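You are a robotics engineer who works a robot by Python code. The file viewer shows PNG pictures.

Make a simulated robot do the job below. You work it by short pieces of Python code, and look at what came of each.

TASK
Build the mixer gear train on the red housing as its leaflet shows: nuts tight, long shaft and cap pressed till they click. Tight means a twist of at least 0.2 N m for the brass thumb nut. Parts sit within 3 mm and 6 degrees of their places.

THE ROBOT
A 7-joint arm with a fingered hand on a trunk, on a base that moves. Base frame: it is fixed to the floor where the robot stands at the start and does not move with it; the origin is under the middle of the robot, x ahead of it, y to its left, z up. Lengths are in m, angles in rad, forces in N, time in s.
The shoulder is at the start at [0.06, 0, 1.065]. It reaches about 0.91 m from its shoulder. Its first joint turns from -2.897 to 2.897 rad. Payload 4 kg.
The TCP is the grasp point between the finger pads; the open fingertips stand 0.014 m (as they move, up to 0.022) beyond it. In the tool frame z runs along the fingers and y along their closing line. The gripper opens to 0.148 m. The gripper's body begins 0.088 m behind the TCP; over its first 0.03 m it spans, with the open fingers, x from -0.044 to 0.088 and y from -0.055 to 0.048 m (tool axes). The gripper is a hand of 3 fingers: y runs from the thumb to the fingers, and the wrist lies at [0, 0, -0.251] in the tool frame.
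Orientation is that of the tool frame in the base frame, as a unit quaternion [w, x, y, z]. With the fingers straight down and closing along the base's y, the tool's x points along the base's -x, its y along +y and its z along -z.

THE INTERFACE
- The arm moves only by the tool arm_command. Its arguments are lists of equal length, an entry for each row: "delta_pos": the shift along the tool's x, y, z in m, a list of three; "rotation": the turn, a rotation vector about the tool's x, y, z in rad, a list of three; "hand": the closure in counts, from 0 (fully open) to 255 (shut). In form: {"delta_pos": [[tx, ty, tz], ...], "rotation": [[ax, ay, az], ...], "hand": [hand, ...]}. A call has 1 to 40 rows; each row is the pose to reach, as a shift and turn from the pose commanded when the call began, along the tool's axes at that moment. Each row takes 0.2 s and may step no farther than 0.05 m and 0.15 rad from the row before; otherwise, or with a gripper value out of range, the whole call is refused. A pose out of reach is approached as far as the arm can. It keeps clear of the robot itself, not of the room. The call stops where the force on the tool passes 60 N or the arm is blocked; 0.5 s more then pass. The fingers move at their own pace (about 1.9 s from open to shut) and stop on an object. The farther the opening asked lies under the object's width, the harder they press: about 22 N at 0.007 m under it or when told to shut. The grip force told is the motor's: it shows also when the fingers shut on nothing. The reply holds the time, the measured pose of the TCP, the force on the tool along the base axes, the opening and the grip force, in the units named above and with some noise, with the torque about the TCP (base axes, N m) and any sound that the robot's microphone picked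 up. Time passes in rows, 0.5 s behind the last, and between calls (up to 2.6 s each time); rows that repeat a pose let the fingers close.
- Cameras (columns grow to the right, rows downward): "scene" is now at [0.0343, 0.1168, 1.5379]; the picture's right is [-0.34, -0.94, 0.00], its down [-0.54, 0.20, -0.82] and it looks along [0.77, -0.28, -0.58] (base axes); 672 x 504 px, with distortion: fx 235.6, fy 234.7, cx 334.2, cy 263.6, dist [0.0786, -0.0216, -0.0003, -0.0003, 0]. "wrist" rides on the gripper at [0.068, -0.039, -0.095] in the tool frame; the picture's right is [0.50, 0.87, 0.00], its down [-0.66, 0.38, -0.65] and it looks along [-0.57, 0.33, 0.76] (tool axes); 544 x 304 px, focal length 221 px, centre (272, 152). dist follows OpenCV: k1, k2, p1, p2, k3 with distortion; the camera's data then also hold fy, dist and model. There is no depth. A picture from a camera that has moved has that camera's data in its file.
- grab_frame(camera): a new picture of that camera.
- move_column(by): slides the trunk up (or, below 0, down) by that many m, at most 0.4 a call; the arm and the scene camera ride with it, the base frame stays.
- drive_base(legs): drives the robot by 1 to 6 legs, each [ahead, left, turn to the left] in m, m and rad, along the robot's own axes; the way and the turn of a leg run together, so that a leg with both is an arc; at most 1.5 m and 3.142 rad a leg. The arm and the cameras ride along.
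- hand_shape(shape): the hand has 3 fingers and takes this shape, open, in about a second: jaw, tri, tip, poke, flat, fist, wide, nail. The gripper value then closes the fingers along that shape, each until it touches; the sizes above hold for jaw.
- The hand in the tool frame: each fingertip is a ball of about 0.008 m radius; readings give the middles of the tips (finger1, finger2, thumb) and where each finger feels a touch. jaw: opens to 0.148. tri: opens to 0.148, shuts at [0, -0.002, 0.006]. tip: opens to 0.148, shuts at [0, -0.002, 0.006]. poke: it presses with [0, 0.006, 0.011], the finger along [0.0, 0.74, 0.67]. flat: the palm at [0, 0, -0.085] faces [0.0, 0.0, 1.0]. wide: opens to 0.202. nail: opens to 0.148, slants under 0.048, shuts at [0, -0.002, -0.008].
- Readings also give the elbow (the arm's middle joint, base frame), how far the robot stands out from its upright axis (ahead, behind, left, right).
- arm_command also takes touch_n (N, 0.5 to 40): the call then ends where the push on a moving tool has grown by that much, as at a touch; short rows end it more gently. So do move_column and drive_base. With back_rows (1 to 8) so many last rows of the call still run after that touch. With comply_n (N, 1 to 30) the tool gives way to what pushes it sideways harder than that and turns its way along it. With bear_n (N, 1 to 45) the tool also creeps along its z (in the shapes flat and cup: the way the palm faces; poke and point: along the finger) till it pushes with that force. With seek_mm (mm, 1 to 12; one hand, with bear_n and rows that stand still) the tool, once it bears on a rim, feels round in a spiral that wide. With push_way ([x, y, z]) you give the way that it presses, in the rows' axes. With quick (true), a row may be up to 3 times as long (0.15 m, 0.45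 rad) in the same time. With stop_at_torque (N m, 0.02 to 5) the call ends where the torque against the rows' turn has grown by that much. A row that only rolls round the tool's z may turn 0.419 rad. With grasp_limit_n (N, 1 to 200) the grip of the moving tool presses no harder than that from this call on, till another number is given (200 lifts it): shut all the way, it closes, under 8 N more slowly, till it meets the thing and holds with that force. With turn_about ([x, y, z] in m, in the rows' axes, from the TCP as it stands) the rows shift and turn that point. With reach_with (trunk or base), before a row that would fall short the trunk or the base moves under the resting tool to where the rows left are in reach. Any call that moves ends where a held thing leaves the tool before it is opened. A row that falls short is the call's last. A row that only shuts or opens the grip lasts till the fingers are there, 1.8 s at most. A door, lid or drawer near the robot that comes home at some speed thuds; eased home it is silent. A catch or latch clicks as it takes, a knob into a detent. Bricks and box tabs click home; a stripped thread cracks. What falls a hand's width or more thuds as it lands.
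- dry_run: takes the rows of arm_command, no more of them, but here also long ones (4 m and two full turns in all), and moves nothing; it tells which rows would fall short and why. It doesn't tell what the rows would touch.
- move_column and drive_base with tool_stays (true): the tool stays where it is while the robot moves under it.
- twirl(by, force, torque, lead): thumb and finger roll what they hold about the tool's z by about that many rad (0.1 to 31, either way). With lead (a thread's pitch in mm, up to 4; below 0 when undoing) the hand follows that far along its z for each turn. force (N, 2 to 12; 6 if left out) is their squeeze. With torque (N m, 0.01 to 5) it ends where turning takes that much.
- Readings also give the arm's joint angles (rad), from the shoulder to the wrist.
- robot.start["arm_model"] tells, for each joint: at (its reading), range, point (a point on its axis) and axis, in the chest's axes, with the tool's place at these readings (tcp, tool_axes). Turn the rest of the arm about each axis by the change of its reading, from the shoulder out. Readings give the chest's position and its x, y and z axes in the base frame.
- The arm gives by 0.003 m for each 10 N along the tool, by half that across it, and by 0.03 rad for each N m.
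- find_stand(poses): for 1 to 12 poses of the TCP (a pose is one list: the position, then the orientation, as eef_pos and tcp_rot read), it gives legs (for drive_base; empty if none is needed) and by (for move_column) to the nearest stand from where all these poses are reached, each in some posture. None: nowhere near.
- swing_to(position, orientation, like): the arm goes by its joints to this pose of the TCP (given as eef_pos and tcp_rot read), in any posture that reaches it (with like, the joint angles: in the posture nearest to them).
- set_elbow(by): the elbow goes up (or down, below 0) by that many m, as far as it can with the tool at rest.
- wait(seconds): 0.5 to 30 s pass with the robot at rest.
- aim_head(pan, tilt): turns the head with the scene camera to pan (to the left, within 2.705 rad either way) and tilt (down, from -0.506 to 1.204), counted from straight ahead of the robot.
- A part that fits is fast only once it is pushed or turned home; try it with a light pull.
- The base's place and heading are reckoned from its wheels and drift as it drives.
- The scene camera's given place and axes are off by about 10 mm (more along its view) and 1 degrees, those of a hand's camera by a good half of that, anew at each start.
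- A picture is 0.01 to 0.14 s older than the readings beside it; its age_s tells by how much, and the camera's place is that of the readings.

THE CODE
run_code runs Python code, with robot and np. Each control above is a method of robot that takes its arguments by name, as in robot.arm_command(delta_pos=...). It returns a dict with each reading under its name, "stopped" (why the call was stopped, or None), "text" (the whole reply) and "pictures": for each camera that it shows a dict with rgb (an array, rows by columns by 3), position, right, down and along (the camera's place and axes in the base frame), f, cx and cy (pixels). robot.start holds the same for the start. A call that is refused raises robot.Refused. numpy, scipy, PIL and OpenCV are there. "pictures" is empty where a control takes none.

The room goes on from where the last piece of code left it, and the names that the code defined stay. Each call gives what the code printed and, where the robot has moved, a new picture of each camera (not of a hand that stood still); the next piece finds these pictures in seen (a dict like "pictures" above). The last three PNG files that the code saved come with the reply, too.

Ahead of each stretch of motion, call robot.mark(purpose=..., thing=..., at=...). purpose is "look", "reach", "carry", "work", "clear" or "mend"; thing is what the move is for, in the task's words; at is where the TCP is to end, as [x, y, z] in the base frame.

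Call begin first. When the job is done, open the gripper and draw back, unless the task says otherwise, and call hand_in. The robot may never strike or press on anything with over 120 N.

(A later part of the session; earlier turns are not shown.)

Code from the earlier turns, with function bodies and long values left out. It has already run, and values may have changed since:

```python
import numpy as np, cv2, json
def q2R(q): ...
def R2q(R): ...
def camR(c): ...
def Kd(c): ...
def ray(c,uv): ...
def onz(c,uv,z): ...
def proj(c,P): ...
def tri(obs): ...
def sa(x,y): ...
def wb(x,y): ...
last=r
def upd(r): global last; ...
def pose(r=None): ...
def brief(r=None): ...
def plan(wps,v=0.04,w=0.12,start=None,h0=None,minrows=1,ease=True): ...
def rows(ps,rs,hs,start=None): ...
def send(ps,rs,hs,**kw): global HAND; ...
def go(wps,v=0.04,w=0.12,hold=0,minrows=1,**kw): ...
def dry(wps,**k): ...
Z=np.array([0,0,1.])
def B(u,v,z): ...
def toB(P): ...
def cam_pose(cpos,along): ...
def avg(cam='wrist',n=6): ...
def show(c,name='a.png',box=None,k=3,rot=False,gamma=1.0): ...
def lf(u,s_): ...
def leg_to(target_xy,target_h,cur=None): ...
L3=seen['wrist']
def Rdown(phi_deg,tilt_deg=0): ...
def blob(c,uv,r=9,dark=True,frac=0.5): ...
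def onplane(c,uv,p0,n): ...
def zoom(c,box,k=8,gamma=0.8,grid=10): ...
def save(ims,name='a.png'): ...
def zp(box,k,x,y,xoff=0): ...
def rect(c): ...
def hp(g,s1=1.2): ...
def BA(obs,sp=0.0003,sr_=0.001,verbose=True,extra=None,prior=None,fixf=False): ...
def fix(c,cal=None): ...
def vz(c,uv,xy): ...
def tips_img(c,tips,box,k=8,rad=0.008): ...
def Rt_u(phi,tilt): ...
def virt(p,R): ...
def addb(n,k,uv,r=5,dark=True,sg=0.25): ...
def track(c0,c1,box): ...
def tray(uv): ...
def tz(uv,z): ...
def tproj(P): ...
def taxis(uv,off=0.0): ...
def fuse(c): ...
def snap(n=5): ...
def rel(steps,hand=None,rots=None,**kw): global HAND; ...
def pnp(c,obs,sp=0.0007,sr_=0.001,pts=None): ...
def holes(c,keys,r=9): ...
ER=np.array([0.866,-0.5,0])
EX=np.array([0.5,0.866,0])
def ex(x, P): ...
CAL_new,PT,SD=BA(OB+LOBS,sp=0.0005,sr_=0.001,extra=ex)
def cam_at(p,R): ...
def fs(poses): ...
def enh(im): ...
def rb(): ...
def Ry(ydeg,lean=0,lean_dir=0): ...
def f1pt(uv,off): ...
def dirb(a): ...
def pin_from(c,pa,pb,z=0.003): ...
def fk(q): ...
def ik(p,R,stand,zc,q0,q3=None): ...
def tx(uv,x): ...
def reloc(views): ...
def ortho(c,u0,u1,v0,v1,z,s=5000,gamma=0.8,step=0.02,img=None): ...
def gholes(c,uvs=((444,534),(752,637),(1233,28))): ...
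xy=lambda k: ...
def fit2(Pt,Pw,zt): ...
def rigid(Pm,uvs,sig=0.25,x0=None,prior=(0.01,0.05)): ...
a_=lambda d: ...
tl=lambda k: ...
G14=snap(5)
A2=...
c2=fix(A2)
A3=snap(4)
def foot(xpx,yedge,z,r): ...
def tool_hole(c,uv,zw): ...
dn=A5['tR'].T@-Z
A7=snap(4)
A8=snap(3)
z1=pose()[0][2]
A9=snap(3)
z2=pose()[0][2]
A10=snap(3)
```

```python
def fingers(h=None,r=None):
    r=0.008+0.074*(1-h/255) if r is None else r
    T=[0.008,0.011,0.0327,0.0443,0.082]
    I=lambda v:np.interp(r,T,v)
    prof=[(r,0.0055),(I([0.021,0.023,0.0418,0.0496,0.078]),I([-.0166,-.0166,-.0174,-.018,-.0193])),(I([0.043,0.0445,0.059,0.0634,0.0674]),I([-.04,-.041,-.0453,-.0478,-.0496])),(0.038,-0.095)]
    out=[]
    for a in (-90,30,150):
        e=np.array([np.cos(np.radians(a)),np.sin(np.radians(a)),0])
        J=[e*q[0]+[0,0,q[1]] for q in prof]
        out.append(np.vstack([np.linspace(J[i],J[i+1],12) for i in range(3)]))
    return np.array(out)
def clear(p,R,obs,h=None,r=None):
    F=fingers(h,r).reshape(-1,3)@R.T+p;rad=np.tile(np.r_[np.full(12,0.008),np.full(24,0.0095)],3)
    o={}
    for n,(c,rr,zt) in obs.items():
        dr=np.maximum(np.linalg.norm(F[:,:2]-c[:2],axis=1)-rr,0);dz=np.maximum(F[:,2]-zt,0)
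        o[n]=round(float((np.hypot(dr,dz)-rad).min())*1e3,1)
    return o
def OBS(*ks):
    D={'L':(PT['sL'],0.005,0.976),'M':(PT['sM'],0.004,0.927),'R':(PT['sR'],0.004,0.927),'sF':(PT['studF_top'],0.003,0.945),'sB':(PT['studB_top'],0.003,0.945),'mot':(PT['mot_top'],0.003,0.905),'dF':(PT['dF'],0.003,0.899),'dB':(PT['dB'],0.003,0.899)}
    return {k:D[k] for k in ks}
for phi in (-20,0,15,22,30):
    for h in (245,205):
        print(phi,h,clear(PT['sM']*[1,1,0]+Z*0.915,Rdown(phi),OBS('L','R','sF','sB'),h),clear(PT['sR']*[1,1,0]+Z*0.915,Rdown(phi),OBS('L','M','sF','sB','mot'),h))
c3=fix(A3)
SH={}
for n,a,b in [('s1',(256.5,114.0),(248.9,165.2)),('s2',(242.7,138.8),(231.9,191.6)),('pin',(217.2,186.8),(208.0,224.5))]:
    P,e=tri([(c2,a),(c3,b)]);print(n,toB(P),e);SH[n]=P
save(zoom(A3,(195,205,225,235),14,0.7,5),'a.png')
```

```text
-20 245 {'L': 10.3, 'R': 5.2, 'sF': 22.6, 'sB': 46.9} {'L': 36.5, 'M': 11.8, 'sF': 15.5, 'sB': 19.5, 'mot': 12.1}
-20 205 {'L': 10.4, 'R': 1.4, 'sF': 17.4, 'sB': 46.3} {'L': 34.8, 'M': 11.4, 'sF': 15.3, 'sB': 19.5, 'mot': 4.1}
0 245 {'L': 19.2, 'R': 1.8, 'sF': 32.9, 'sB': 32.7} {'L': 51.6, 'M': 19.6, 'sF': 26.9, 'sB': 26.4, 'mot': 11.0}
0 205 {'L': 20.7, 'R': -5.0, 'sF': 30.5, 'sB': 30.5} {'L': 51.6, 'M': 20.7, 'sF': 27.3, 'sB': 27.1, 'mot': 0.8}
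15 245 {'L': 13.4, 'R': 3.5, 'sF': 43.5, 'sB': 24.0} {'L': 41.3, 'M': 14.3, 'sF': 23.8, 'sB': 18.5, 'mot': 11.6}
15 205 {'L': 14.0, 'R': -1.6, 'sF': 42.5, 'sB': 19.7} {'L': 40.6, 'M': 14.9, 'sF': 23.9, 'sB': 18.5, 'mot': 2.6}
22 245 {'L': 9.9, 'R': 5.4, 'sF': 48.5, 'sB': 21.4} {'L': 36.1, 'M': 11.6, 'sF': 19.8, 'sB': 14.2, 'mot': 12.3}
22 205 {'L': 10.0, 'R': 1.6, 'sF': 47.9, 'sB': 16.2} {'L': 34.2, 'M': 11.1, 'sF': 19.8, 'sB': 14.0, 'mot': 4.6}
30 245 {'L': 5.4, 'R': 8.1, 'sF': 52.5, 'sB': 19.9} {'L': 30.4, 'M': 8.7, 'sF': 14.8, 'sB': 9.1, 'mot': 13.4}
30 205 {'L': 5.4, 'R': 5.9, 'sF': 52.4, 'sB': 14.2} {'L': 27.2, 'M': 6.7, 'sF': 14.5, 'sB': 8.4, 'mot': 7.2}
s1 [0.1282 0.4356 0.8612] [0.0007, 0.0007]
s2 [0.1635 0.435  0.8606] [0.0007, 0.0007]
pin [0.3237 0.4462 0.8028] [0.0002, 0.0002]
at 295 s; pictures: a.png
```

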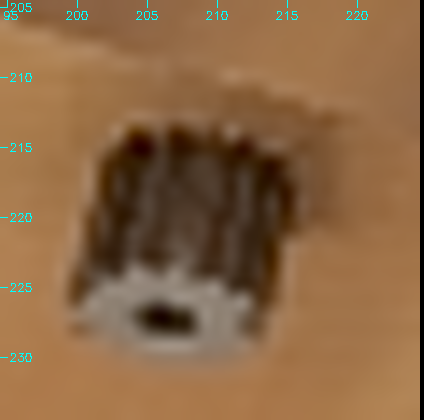

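```python
p0,R0=pose()
robot.mark(purpose='clear',thing='long shaft',at=(p0+Z*0.06).tolist())
rel([dn*0.002,dn*0.002,-dn*0.005],hand=[235,210,190])
S2p=B(0.163,0.435,0.8545)
robot.mark(purpose='reach',thing='short shaft',at=S2p.tolist())
wps=[(p0+Z*0.06,Rdown(0),180),(B(0.26,0.17,1.075),Rdown(8),175),(B(0.19,0.32,1.125),Rdown(20),170),(B(0.166,0.42,1.11),Rdown(26),170),(S2p+Z*0.17,Rdown(26),175),(S2p+Z*0.04,Rdown(26),190)]
go(wps,v=0.04,w=0.12)
A11=snap(4)
c=fix(A11);print(proj(c,SH['s2']),proj(c,SH['s1']))
save(zoom(A11,(235,60,315,160),8,0.7),'b.png')
```

```text
t 297.3 pos [0.6455, -0.3563, 0.9504] F [-0.3, -0.5, -0.4] T [-0.04, 0.0, 0.01] w 0.0374 gf 0.1 stop None
   | joints allow a turn about the tool's z of: [4.887, -2.443]
t 301.4 pos [0.6647, 0.0139, 0.8931] F [0.1, 0.4, 0.0] T [0.0, 0.01, 0.0] w 0.0359 gf 0.0 stop None
   | joints allow a turn about the tool's z of: [4.712, -2.967]
[[276.3495 116.3974]] [[304.9244  70.6898]]
at 301 s; pictures: scene, wrist, b.png
```

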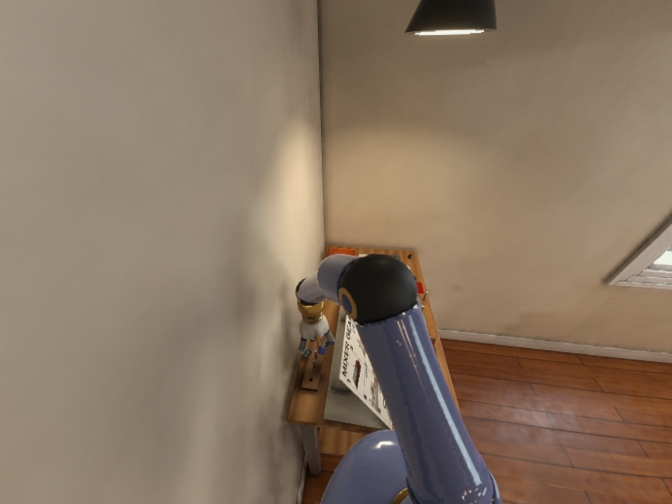

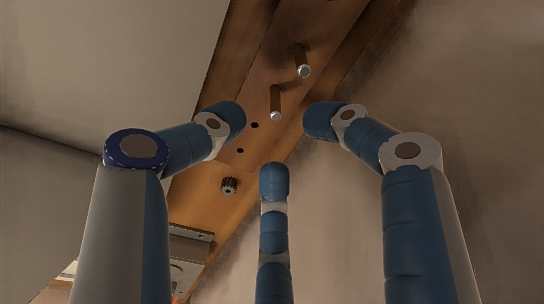

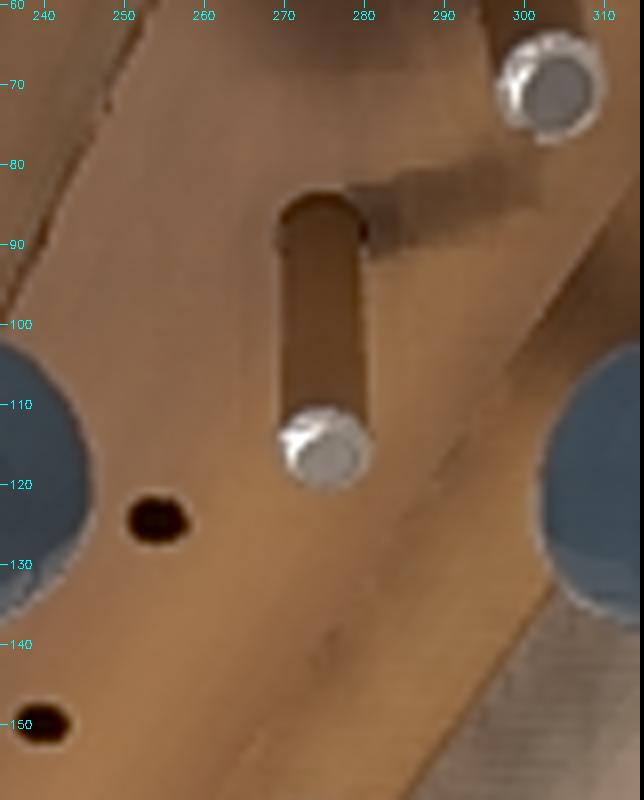

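```python
dn=A11['tR'].T@-Z
t=tool_hole(A11,(275.2,116.2),0.8608); print(t, tool_hole(A11,(274.7,88.3),0.8177))
s=t+dn*0.012-[0,0,0.005]; print(s)
rel([s*0.25,s*0.6,s*0.9,s,s,s,s],hand=[195,203,210,215,235,255,255],grasp_limit_n=6)
print(last['fingertips'])
A12=snap(4)
if 0.002<last['gripper_width']<0.011:
    robot.mark(purpose='carry',thing='short shaft',at=(PT['sM']+Z*0.035).tolist())
    rel([-dn*d for d in (0.004,0.012,0.022,0.035,0.05)])
A13=snap(4); print(last['fingertips'])
save([zoom(c_,(235,70,315,190),8,0.7) for c_ in (A12,A13)],'a.png')
```

```text
[0.     0.0006 0.0322] [0.     0.0007 0.0753]
[-0.      0.0006  0.0392]
t 304.1 pos [0.6648, 0.0151, 0.8544] F [0.2, 0.3, 0.0] T [0.02, 0.01, -0.01] w 0.006 gf 6.0 stop None
   | mean force: [-0.07, 0.02, 0.49]
   | touch: [[0.0028, 0.0018, 0.0064], [-0.0043, 0.0018, 0.0055], [0.0008, -0.0033, 0.0051]]
   | joints allow a turn about the tool's z of: [4.712, -2.967]
[[0.0084, 0.0053, 0.0061], [-0.0095, 0.0043, 0.0043], [0.0, -0.0092, 0.0055]]
t 305.6 pos [0.664, 0.0145, 0.9042] F [-1.1, 1.3, -0.7] T [-0.01, -0.02, 0.02] w 0.0056 gf 5.9 stop None
   | touch: [[0.0025, 0.0028, 0.0057], [-0.0036, 0.002, 0.0043], [-0.0009, -0.003, 0.0055]]
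   | joints allow a turn about the tool's z of: [4.712, -2.967]
[[0.0084, 0.0053, 0.0061], [-0.0097, 0.0043, 0.0055], [0.0, -0.0092, 0.0055]]
at 306 s; pictures: scene, wrist, a.png
```

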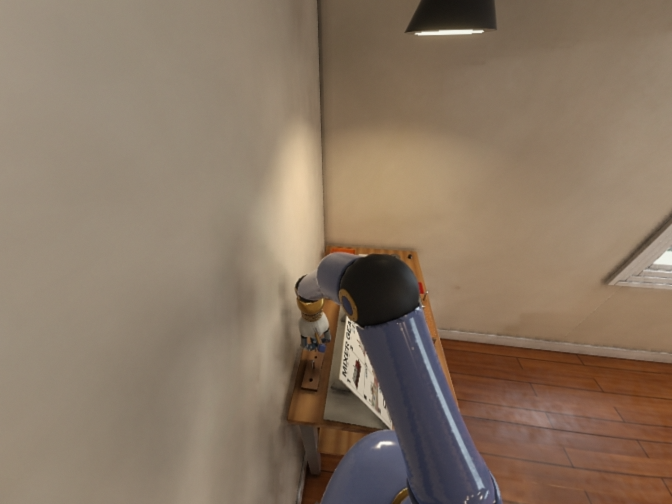

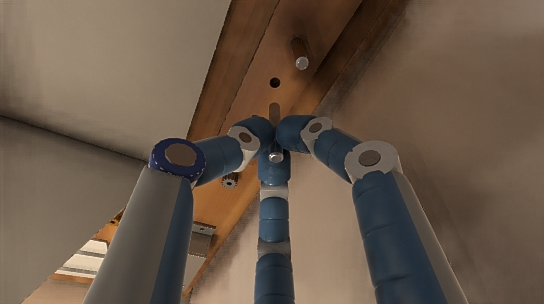

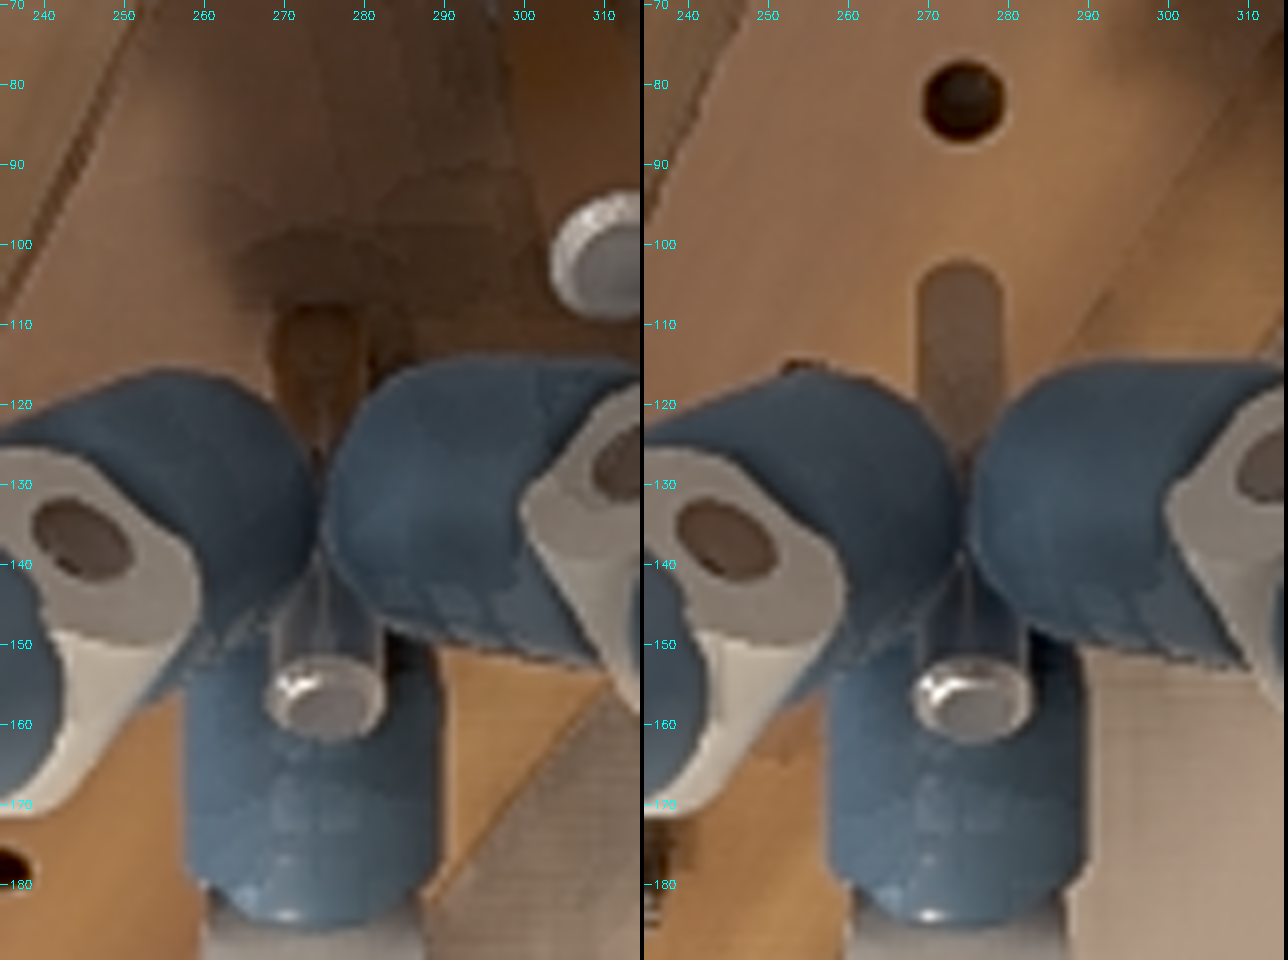

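```python
ax1=foot(274.3,107.3,0.0367,0.0037); ax0=tz((275.3,158),-0.007); print(ax0,ax1)
for zb in (0.042,0.044,0.046,0.048): print(zb,foot(274.0,102,zb-0.001,0.0037))
def carry_pin(tgt,phi,zhover,u0,v=0.03):
    Ph=tgt*[1,1,0]+Z*zhover; ub=toB(tgt)[0]
    p=toB(pose()[0])
    wps=[(B(p[0],p[1],1.03),None,None),(B(p[0]+0.008,0.425,1.122),Rdown(26),None),(B(0.7*p[0]+0.3*ub,0.33,1.142),Rdown(26*0.7+phi*0.3),None),(B(ub-0.025,0.16,1.085),Rdown(phi),None),(tgt*[1,1,0]+Z*1.01,Rdown(phi),None),(Ph,Rdown(phi),None)]
    d=dry(wps)
    if 'every row is in reach' in d['text']: go(wps,v=v,w=0.1); return True
if carry_pin(PT['sM'],20,0.944,0):
    A14=snap(5); save(zoom(A14,(235,60,315,190),8,0.7),'b.png');print(last['fingertips'])
```

```text
[-0.0022  0.0014 -0.007 ] [ 0.0002 -0.0003  0.0367]
0.042 [ 0.0015 -0.0013  0.041 ]
0.044 [ 0.0006 -0.0007  0.043 ]
0.046 [-0.0003 -0.0001  0.045 ]
0.048 [-0.0012  0.0004  0.047 ]
every row is in reach
fingertips at the last pose, as now bent (base frame): [[0.679, -0.364, 0.938], [0.693, -0.374, 0.938], [0.678, -0.38, 0.939]]
t 311.1 pos [0.6839, -0.3731, 0.9425] F [-0.2, 0.0, -0.2] T [0.03, -0.04, 0.01] w 0.0051 gf 6.3 stop None
   | touch: [[0.0031, 0.0018, 0.006], [-0.0035, 0.0018, 0.0049], [0.0004, -0.0033, 0.0054]]
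   | joints allow a turn about the tool's z of: [5.061, -1.92]
[[0.0089, 0.0041, 0.0061], [-0.0094, 0.0049, 0.0047], [-0.001, -0.0094, 0.0063]]
at 311 s; pictures: scene, wrist, b.png
```

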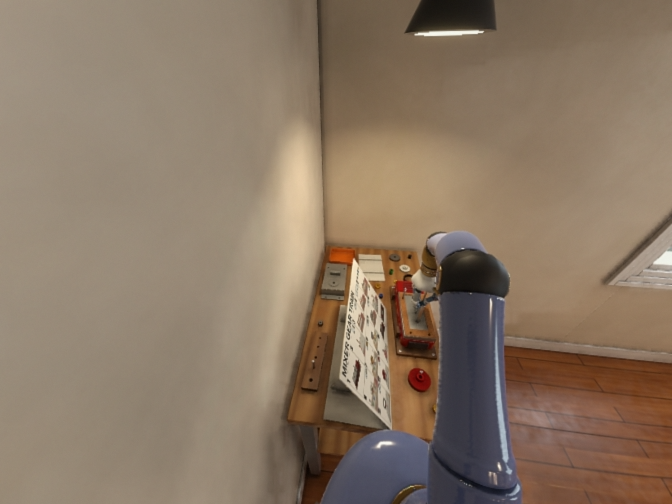

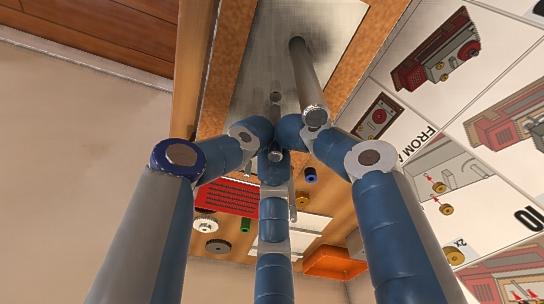

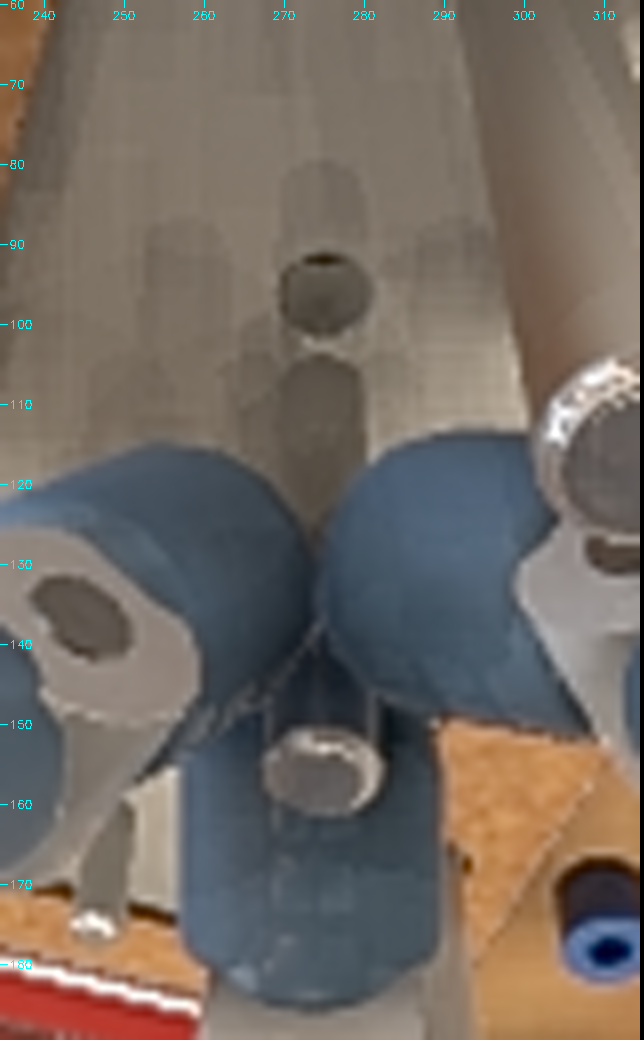

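```python
def align(c,huv,fx,fy,zb,r,zw=0.8854):
    dn=c['tR'].T@-Z; hole=tool_hole(c,huv,zw); bot=foot(fx,fy,zb-0.001,r)
    gap=hole[2]-zb; off=hole-dn*(hole[2]-bot[2])-bot; print('gap',gap,'ER,EX mm',off@ER*1e3,off@EX*1e3); return dn,off,gap
dn,s,gap=align(A14,(275.0,96.3),274.7,103.6,0.044,0.0037)
rel([s*0.7+dn*0.004,s+dn*(gap-0.004)]+[s+dn*(gap+d) for d in (-0.002,0,0.002,0.004,0.007,0.010,0.012,0.014,0.016,0.018,0.020)],touch_n=2.5)
A15=snap(4); save(zoom(A15,(235,70,315,190),8,0.7),'b.png');print(last['fingertips'],toB(pose()[0]))
```

```text
gap 0.013646476712595904 ER,EX mm 1.869478047871688 0.3137061642395375
t 314.1 pos [0.6812, -0.3711, 0.9159] F [0.9, -0.4, 0.8] T [0.02, -0.01, 0.01] w 0.0051 gf 5.9 stop stopped in row 13: the force on the tool changed by as much as was asked; the commanded pose now lies on the row's line, as far along as the tool got
   | touch: [[0.0032, 0.0018, 0.0056], [-0.0044, 0.0019, 0.0047], [-0.0013, -0.004, 0.0052]]
   | joints allow a turn about the tool's z of: [5.061, -1.92]
   | stopped in row 13: the force on the tool changed by as much as was asked; the commanded pose now lies on the row's line, as far along as the tool got
[[0.0079, 0.0041, 0.0051], [-0.0096, 0.0043, 0.0052], [-0.001, -0.0094, 0.0063]] [0.3436 0.0926 0.9159]
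at 314 s; pictures: scene, wrist, b.png
```

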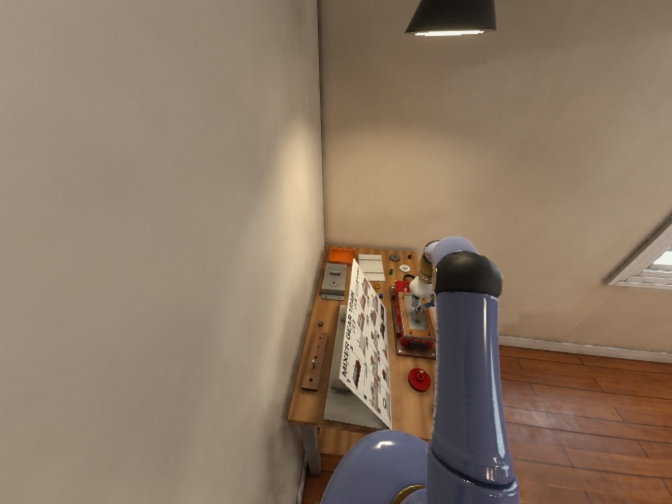

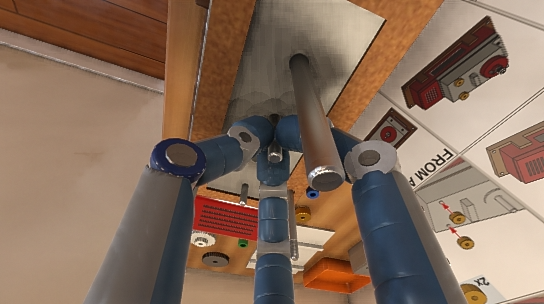

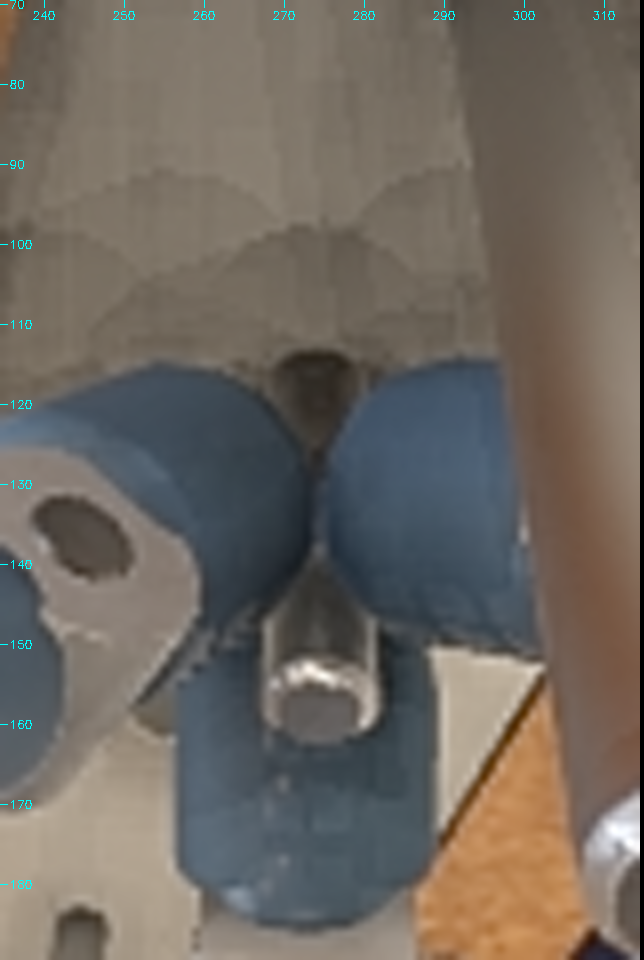

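```python
p0,R0=pose()
robot.mark(purpose='clear',thing='short shaft',at=(p0+Z*0.09).tolist())
rel([dn*0,dn*0,-dn*0.006],hand=[238,218,205])
S1p=B(0.1282,0.436,0.8545)
robot.mark(purpose='reach',thing='short shaft',at=S1p.tolist())
wps=[(p0+Z*0.04,Rdown(20),200),(p0+Z*0.09,Rdown(20),195),(B(0.29,0.17,1.08),Rdown(21),185),(B(0.175,0.32,1.125),Rdown(24),175),(B(0.133,0.42,1.11),Rdown(26),175),(S1p+Z*0.17,Rdown(26),180),(S1p+Z*0.04,Rdown(26),190)]
go(wps,v=0.04,w=0.12)
A16=snap(4)
c=fix(A16);print(proj(c,SH['s1']))
save(zoom(A16,(235,60,315,160),8,0.7),'b.png')
```

```text
t 315.9 pos [0.6797, -0.3728, 0.9211] F [-0.3, -0.4, 0.3] T [-0.02, -0.01, -0.02] w 0.0285 gf 0.1 stop None
   | joints allow a turn about the tool's z of: [5.061, -1.92]
t 320.5 pos [0.6366, 0.0317, 0.8963] F [-0.3, 0.2, -0.3] T [0.02, 0.0, -0.01] w 0.0384 gf 0.0 stop None
   | joints allow a turn about the tool's z of: [4.712, -2.967]
[[272.8428 109.0729]]
at 320 s; pictures: scene, wrist, b.png
```

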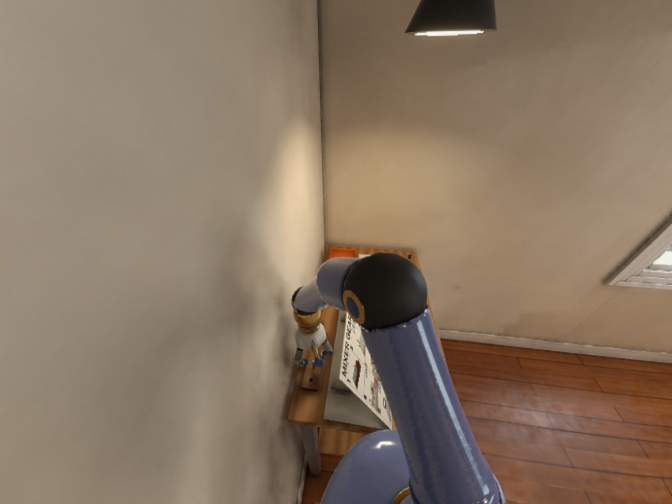

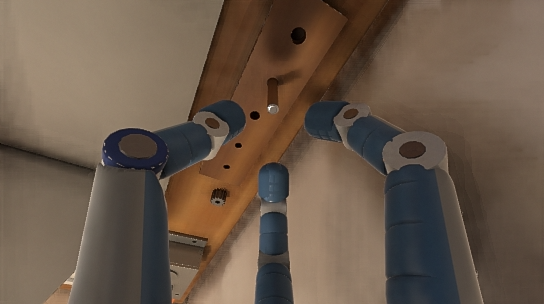

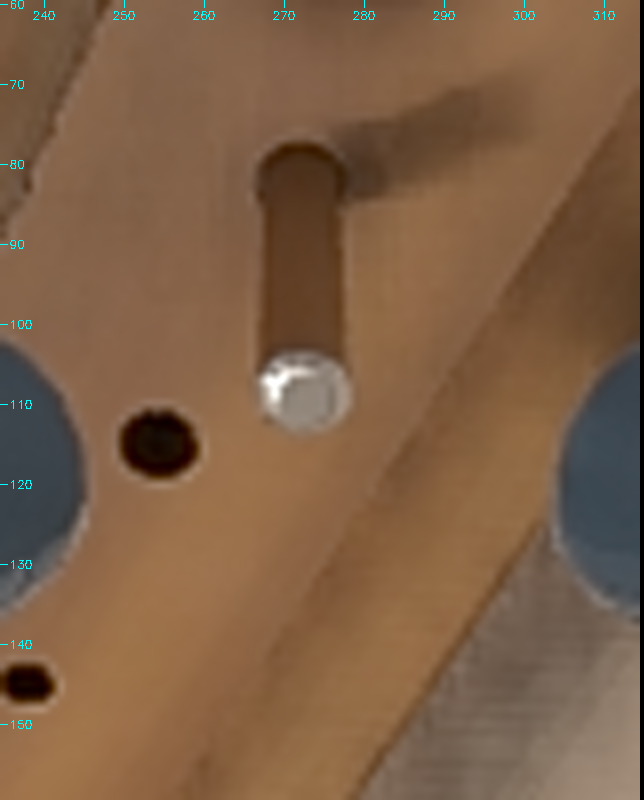

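```python
dn=A16['tR'].T@-Z
t=tool_hole(A16,(272.6,109.2),0.8608); print(t, tool_hole(A16,(272.1,82.3),0.8177))
s=t+dn*0.012-[0,0,0.005]; sx=s*[1,1,0]; sz=s-sx
rel([sx*0.6+sz*0.25,sx+sz*0.6,sx+sz*0.9,s,s,s,s],hand=[195,203,210,215,235,255,255],grasp_limit_n=6)
print(last['fingertips'])
A17=snap(4)
if 0.003<last['gripper_width']<0.011:
    robot.mark(purpose='carry',thing='short shaft',at=(PT['sR']+Z*0.031).tolist())
    rel([-dn*d for d in (0.004,0.012,0.024,0.04)])
    A18=snap(3)
    if 0.003<last['gripper_width']<0.011 and carry_pin(PT['sR'],15,0.944,0):
        A19=snap(5); print(last['fingertips'])
        save([zoom(c_,(240,70,310,190),8,0.7) for c_ in (A17,A18,A19)],'a.png')
```

```text
[ 0.0019 -0.0026  0.0359] [ 0.002 -0.003  0.079]
t 323.2 pos [0.6333, 0.0321, 0.8539] F [-0.2, -1.0, 1.0] T [0.01, 0.01, 0.0] w 0.0053 gf 6.2 stop None
   | mean force: [0.09, 0.09, 0.42]
   | touch: [[0.0045, 0.0034, 0.0049], [-0.0042, 0.0014, 0.0044], [-0.0001, -0.0027, 0.0062]]
   | joints allow a turn about the tool's z of: [4.712, -3.142]
[[0.0094, 0.0052, 0.0056], [-0.0094, 0.0039, 0.0065], [-0.0005, -0.0091, 0.0046]]
t 324.4 pos [0.633, 0.0299, 0.8935] F [-0.3, -0.5, 0.6] T [0.01, 0.04, -0.03] w 0.0052 gf 5.9 stop None
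   | touch: [[0.0038, 0.0032, 0.0043], [-0.0033, 0.0034, 0.0052], [0.0, -0.0026, 0.0048]]
   | joints allow a turn about the tool's z of: [4.712, -3.142]
every row is in reach
fingertips at the last pose, as now bent (base frame): [[0.714, -0.377, 0.939], [0.728, -0.389, 0.939], [0.712, -0.394, 0.94]]
t 330.3 pos [0.7183, -0.388, 0.9447] F [0.1, 0.3, 0.0] T [-0.02, -0.03, -0.01] w 0.0048 gf 6.0 stop None
   | touch: [[0.0046, 0.0029, 0.0051], [-0.0045, 0.0026, 0.0053], [0.0, -0.0027, 0.0064]]
   | joints allow a turn about the tool's z of: [4.887, -1.745]
[[0.0085, 0.0051, 0.0061], [-0.0096, 0.0049, 0.005], [-0.0005, -0.0091, 0.0046]]
at 330 s; pictures: scene, wrist, a.png
```

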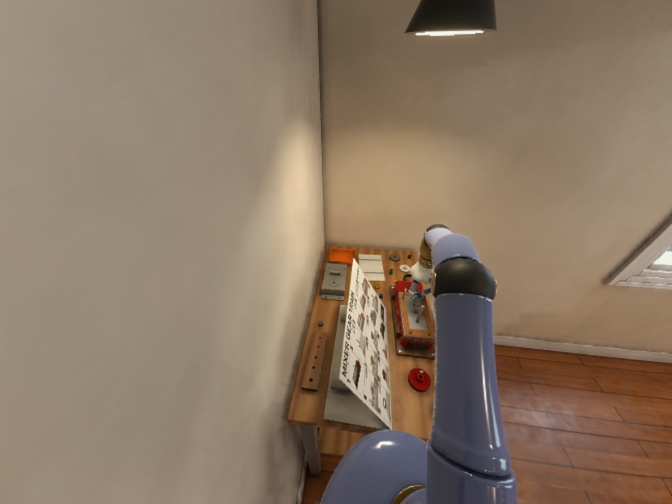

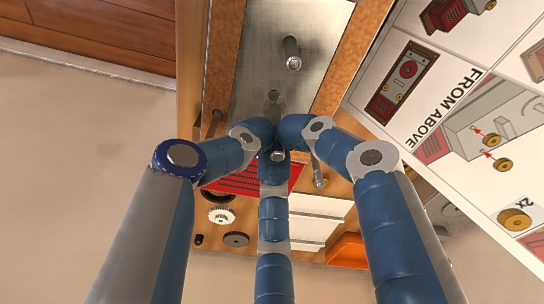

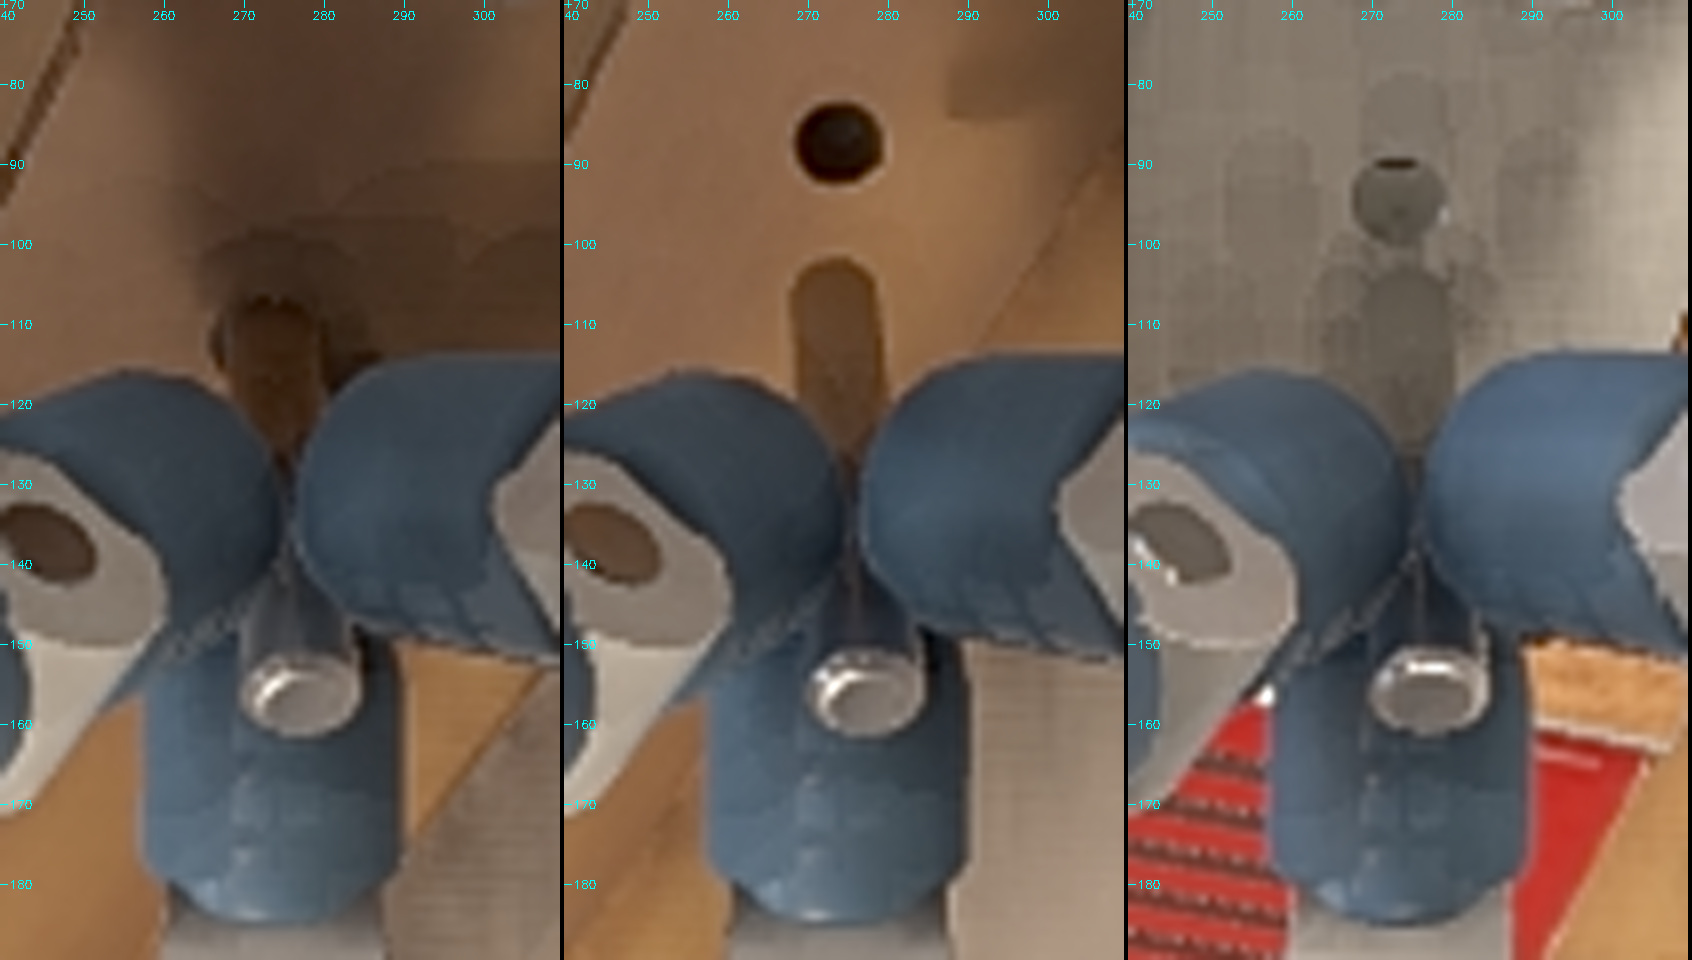

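```python
dn,s,gap=align(A19,(273.4,94.7),274.5,102.9,0.044,0.0037)
rel([s*0.7+dn*0.005,s+dn*(gap-0.004)]+[s+dn*(gap+d) for d in (-0.002,0,0.002,0.004,0.007,0.010,0.012,0.014,0.016,0.018)],touch_n=2.5)
A20=snap(4); save(zoom(A20,(235,70,315,190),8,0.7),'b.png');print(last['fingertips'],toB(pose()[0]))
```

```text
gap 0.015993361965010625 ER,EX mm 1.3937308605599248 -0.6154679751748359
t 333.1 pos [0.7166, -0.3881, 0.9153] F [-0.7, 0.9, 0.5] T [0.01, 0.0, -0.01] w 0.0048 gf 6.1 stop stopped in row 11: the force on the tool changed by as much as was asked; the commanded pose now lies on the row's line, as far along as the tool got
   | touch: [[0.004, 0.0035, 0.005], [-0.0042, 0.0033, 0.0043], [-0.0001, -0.0028, 0.0056]]
   | joints allow a turn about the tool's z of: [4.887, -1.92]
   | stopped in row 11: the force on the tool changed by as much as was asked; the commanded pose now lies on the row's line, as far along as the tool got
[[0.0091, 0.0052, 0.0044], [-0.0092, 0.0053, 0.0061], [-0.0006, -0.0079, 0.0053]] [0.3828 0.0924 0.9153]
at 333 s; pictures: scene, wrist, b.png
```

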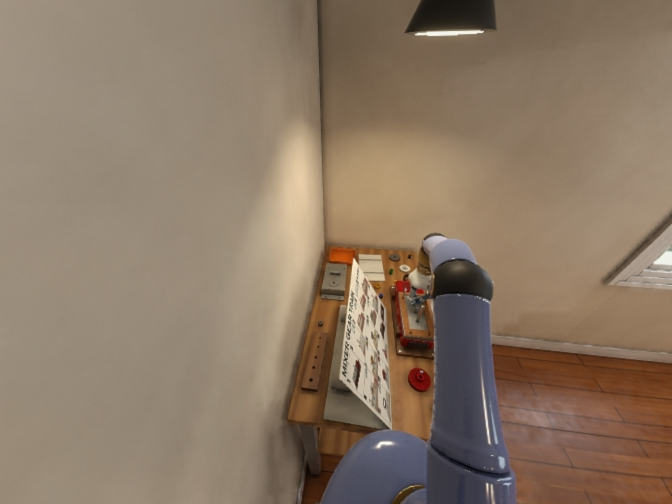

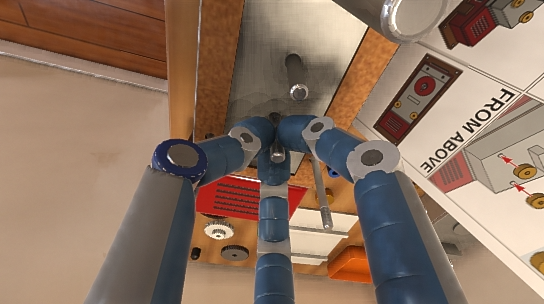

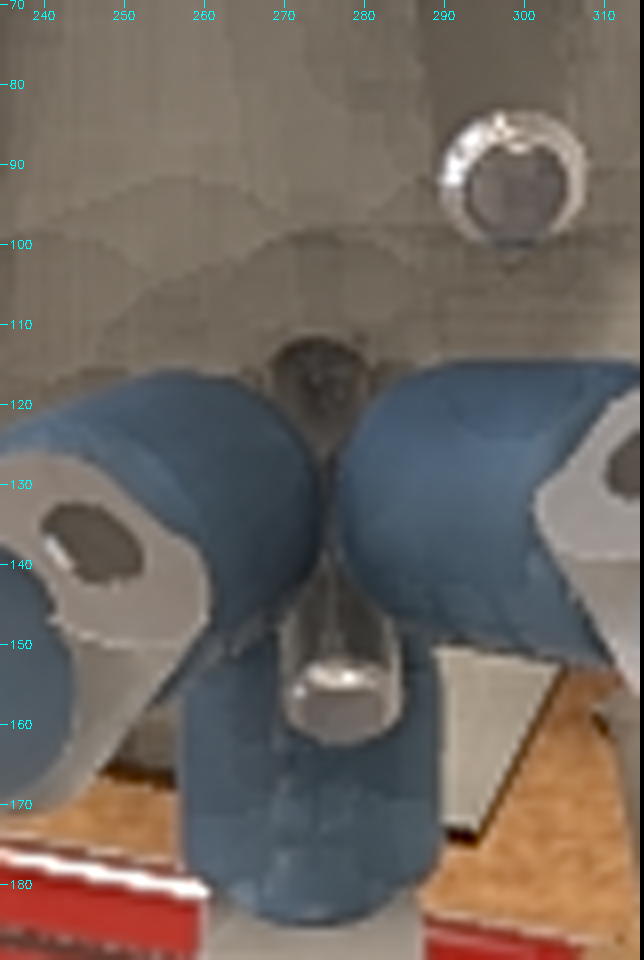

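```python
p0,R0=pose()
robot.mark(purpose='clear',thing='short shaft',at=(p0+Z*0.06).tolist())
rel([dn*0,dn*0,-dn*0.006,-dn*0.025,-dn*0.05,-dn*0.07],hand=[238,218,205,195,175,160])
A21=snap(6); show(A21,'a.png',k=3)
Pp=B(0.3074,0.4443,0.817)
dry([(B(0.34,0.17,1.08),Rdown(20),180),(B(0.31,0.32,1.125),Rdown(24),175),(B(0.307,0.425,1.11),Rdown(26),175),(Pp+Z*0.2,Rdown(26),180),(Pp,Rdown(26),190)])
dry([(PT['mot_top']+Z*0.06,Rdown(15),180),(PT['mot_top']-Z*0.002,Rdown(15),190)])
```

```text
t 335.6 pos [0.7164, -0.3866, 0.9854] F [0.4, 0.8, -0.2] T [0.01, 0.0, -0.01] w 0.0546 gf 0.1 stop None
   | joints allow a turn about the tool's z of: [4.887, -1.745]
every row is in reach
fingertips at the last pose, as now bent (base frame): [[0.783, -0.008, 0.811], [0.835, -0.039, 0.811], [0.783, -0.069, 0.811]]
every row is in reach
fingertips at the last pose, as now bent (base frame): [[0.734, -0.37, 0.897], [0.779, -0.41, 0.896], [0.722, -0.43, 0.897]]
at 336 s; pictures: scene, wrist, a.png
```

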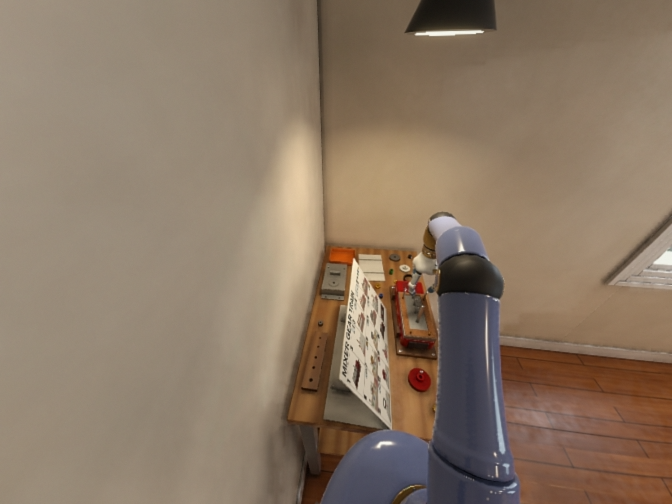

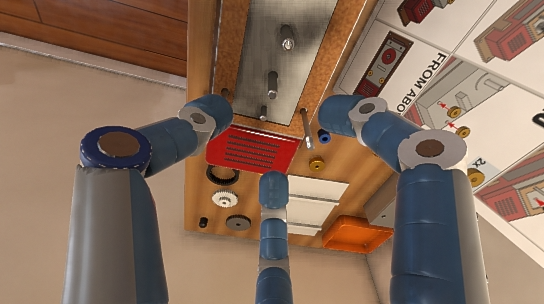

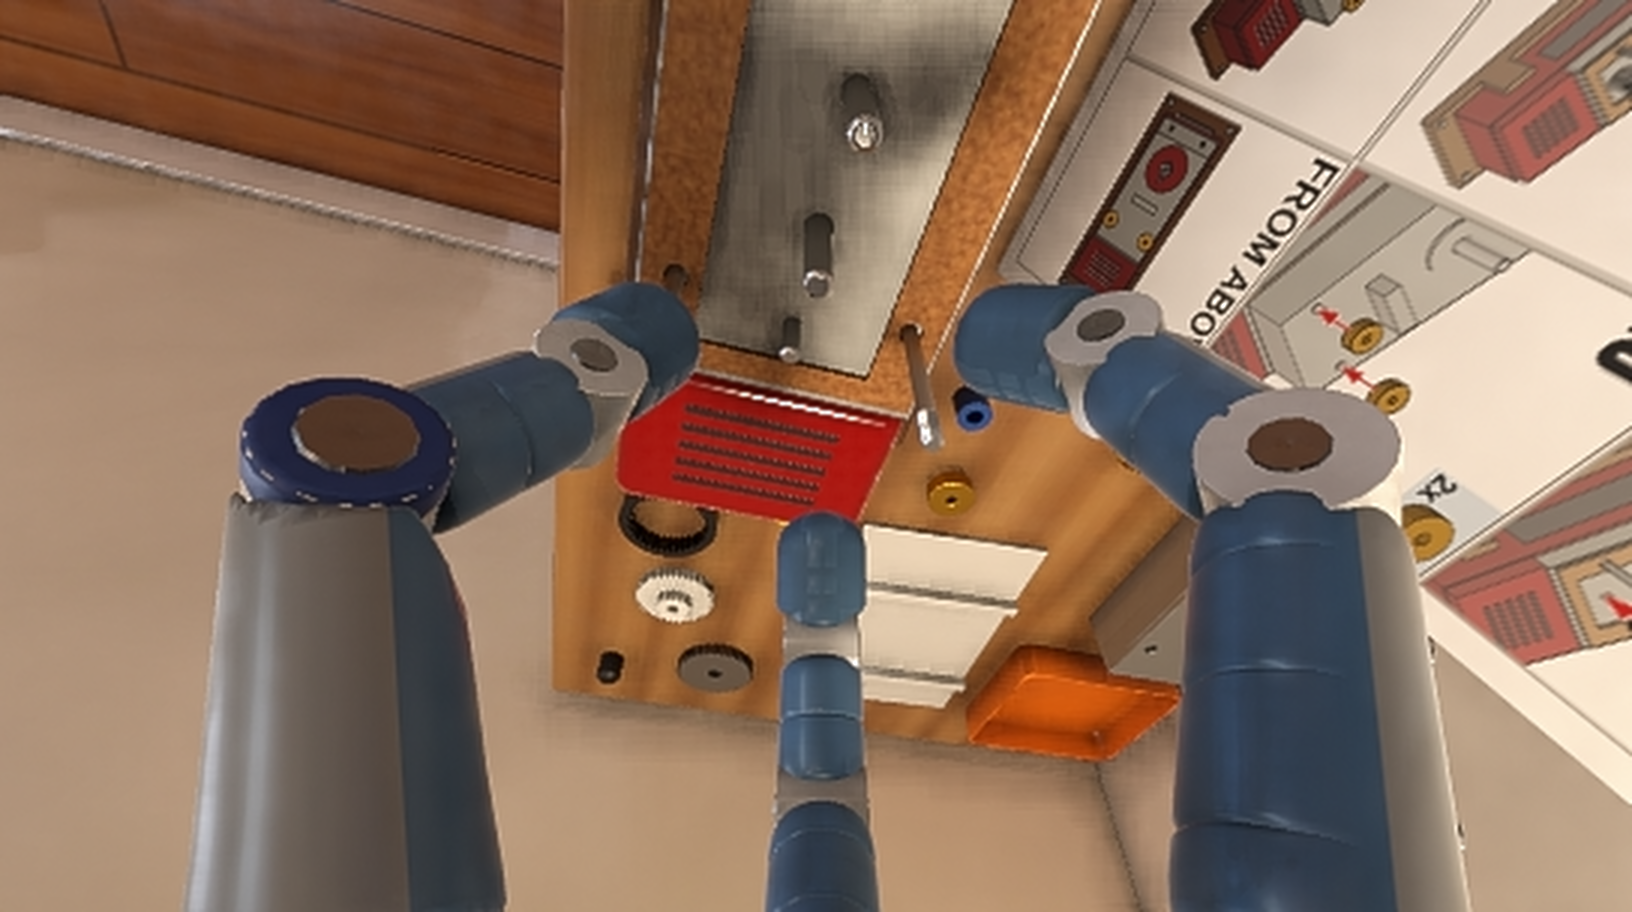

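```python
print(robot.start['arm_model'])
save([zoom(A21,(250,95,280,128),16,0.8,5),zoom(G14,(180,185,210,222),14,0.8,5),zoom(A11,(215,172,243,200),18,0.7,5)],'a.png')
show(L3,'b.png',box=(195,110,300,225),k=9,rot=True)
```

```text
{'at': [-0.11938, -0.07819, -0.93864, 1.80188, -0.06405, 1.38649, -2.37679], 'range': [[-2.86234, 2.86234], [-1.46608, 2.05949], [-2.56563, 2.56563], [0.03491, 2.56563], [-2.86234, 2.86234], [-2.00713, 2.00713], [-3.00197, 3.00197]], 'point': [[0.06, 0.0, -0.1617], [0.06, 0.0, 0.0002], [0.0522, -0.001, 0.1009], [0.0588, -0.0298, 0.3375], [0.1321, -0.1097, 0.3543], [0.2818, -0.2657, 0.314], [0.2818, -0.2657, 0.244]], 'axis': [[0.0, 0.0, -1.0], [-0.1191, 0.9929, 0.0], [-0.0776, -0.0093, 0.9969], [0.7282, 0.6824, 0.063], [0.6806, -0.7094, -0.1833], [0.7216, 0.6923, 0.0001], [-0.0001, 0.0001, -1.0]], 'slides': [False, False, False, False, False, False, False], 'tcp': [0.2818, -0.2656, 0.0633], 'tool_axes': [[-1.0, 0.0001, 0.0001], [0.0001, 1.0, 0.0001], [-0.0001, 0.0001, -1.0]]}
at 336 s; pictures: a.png, b.png
```

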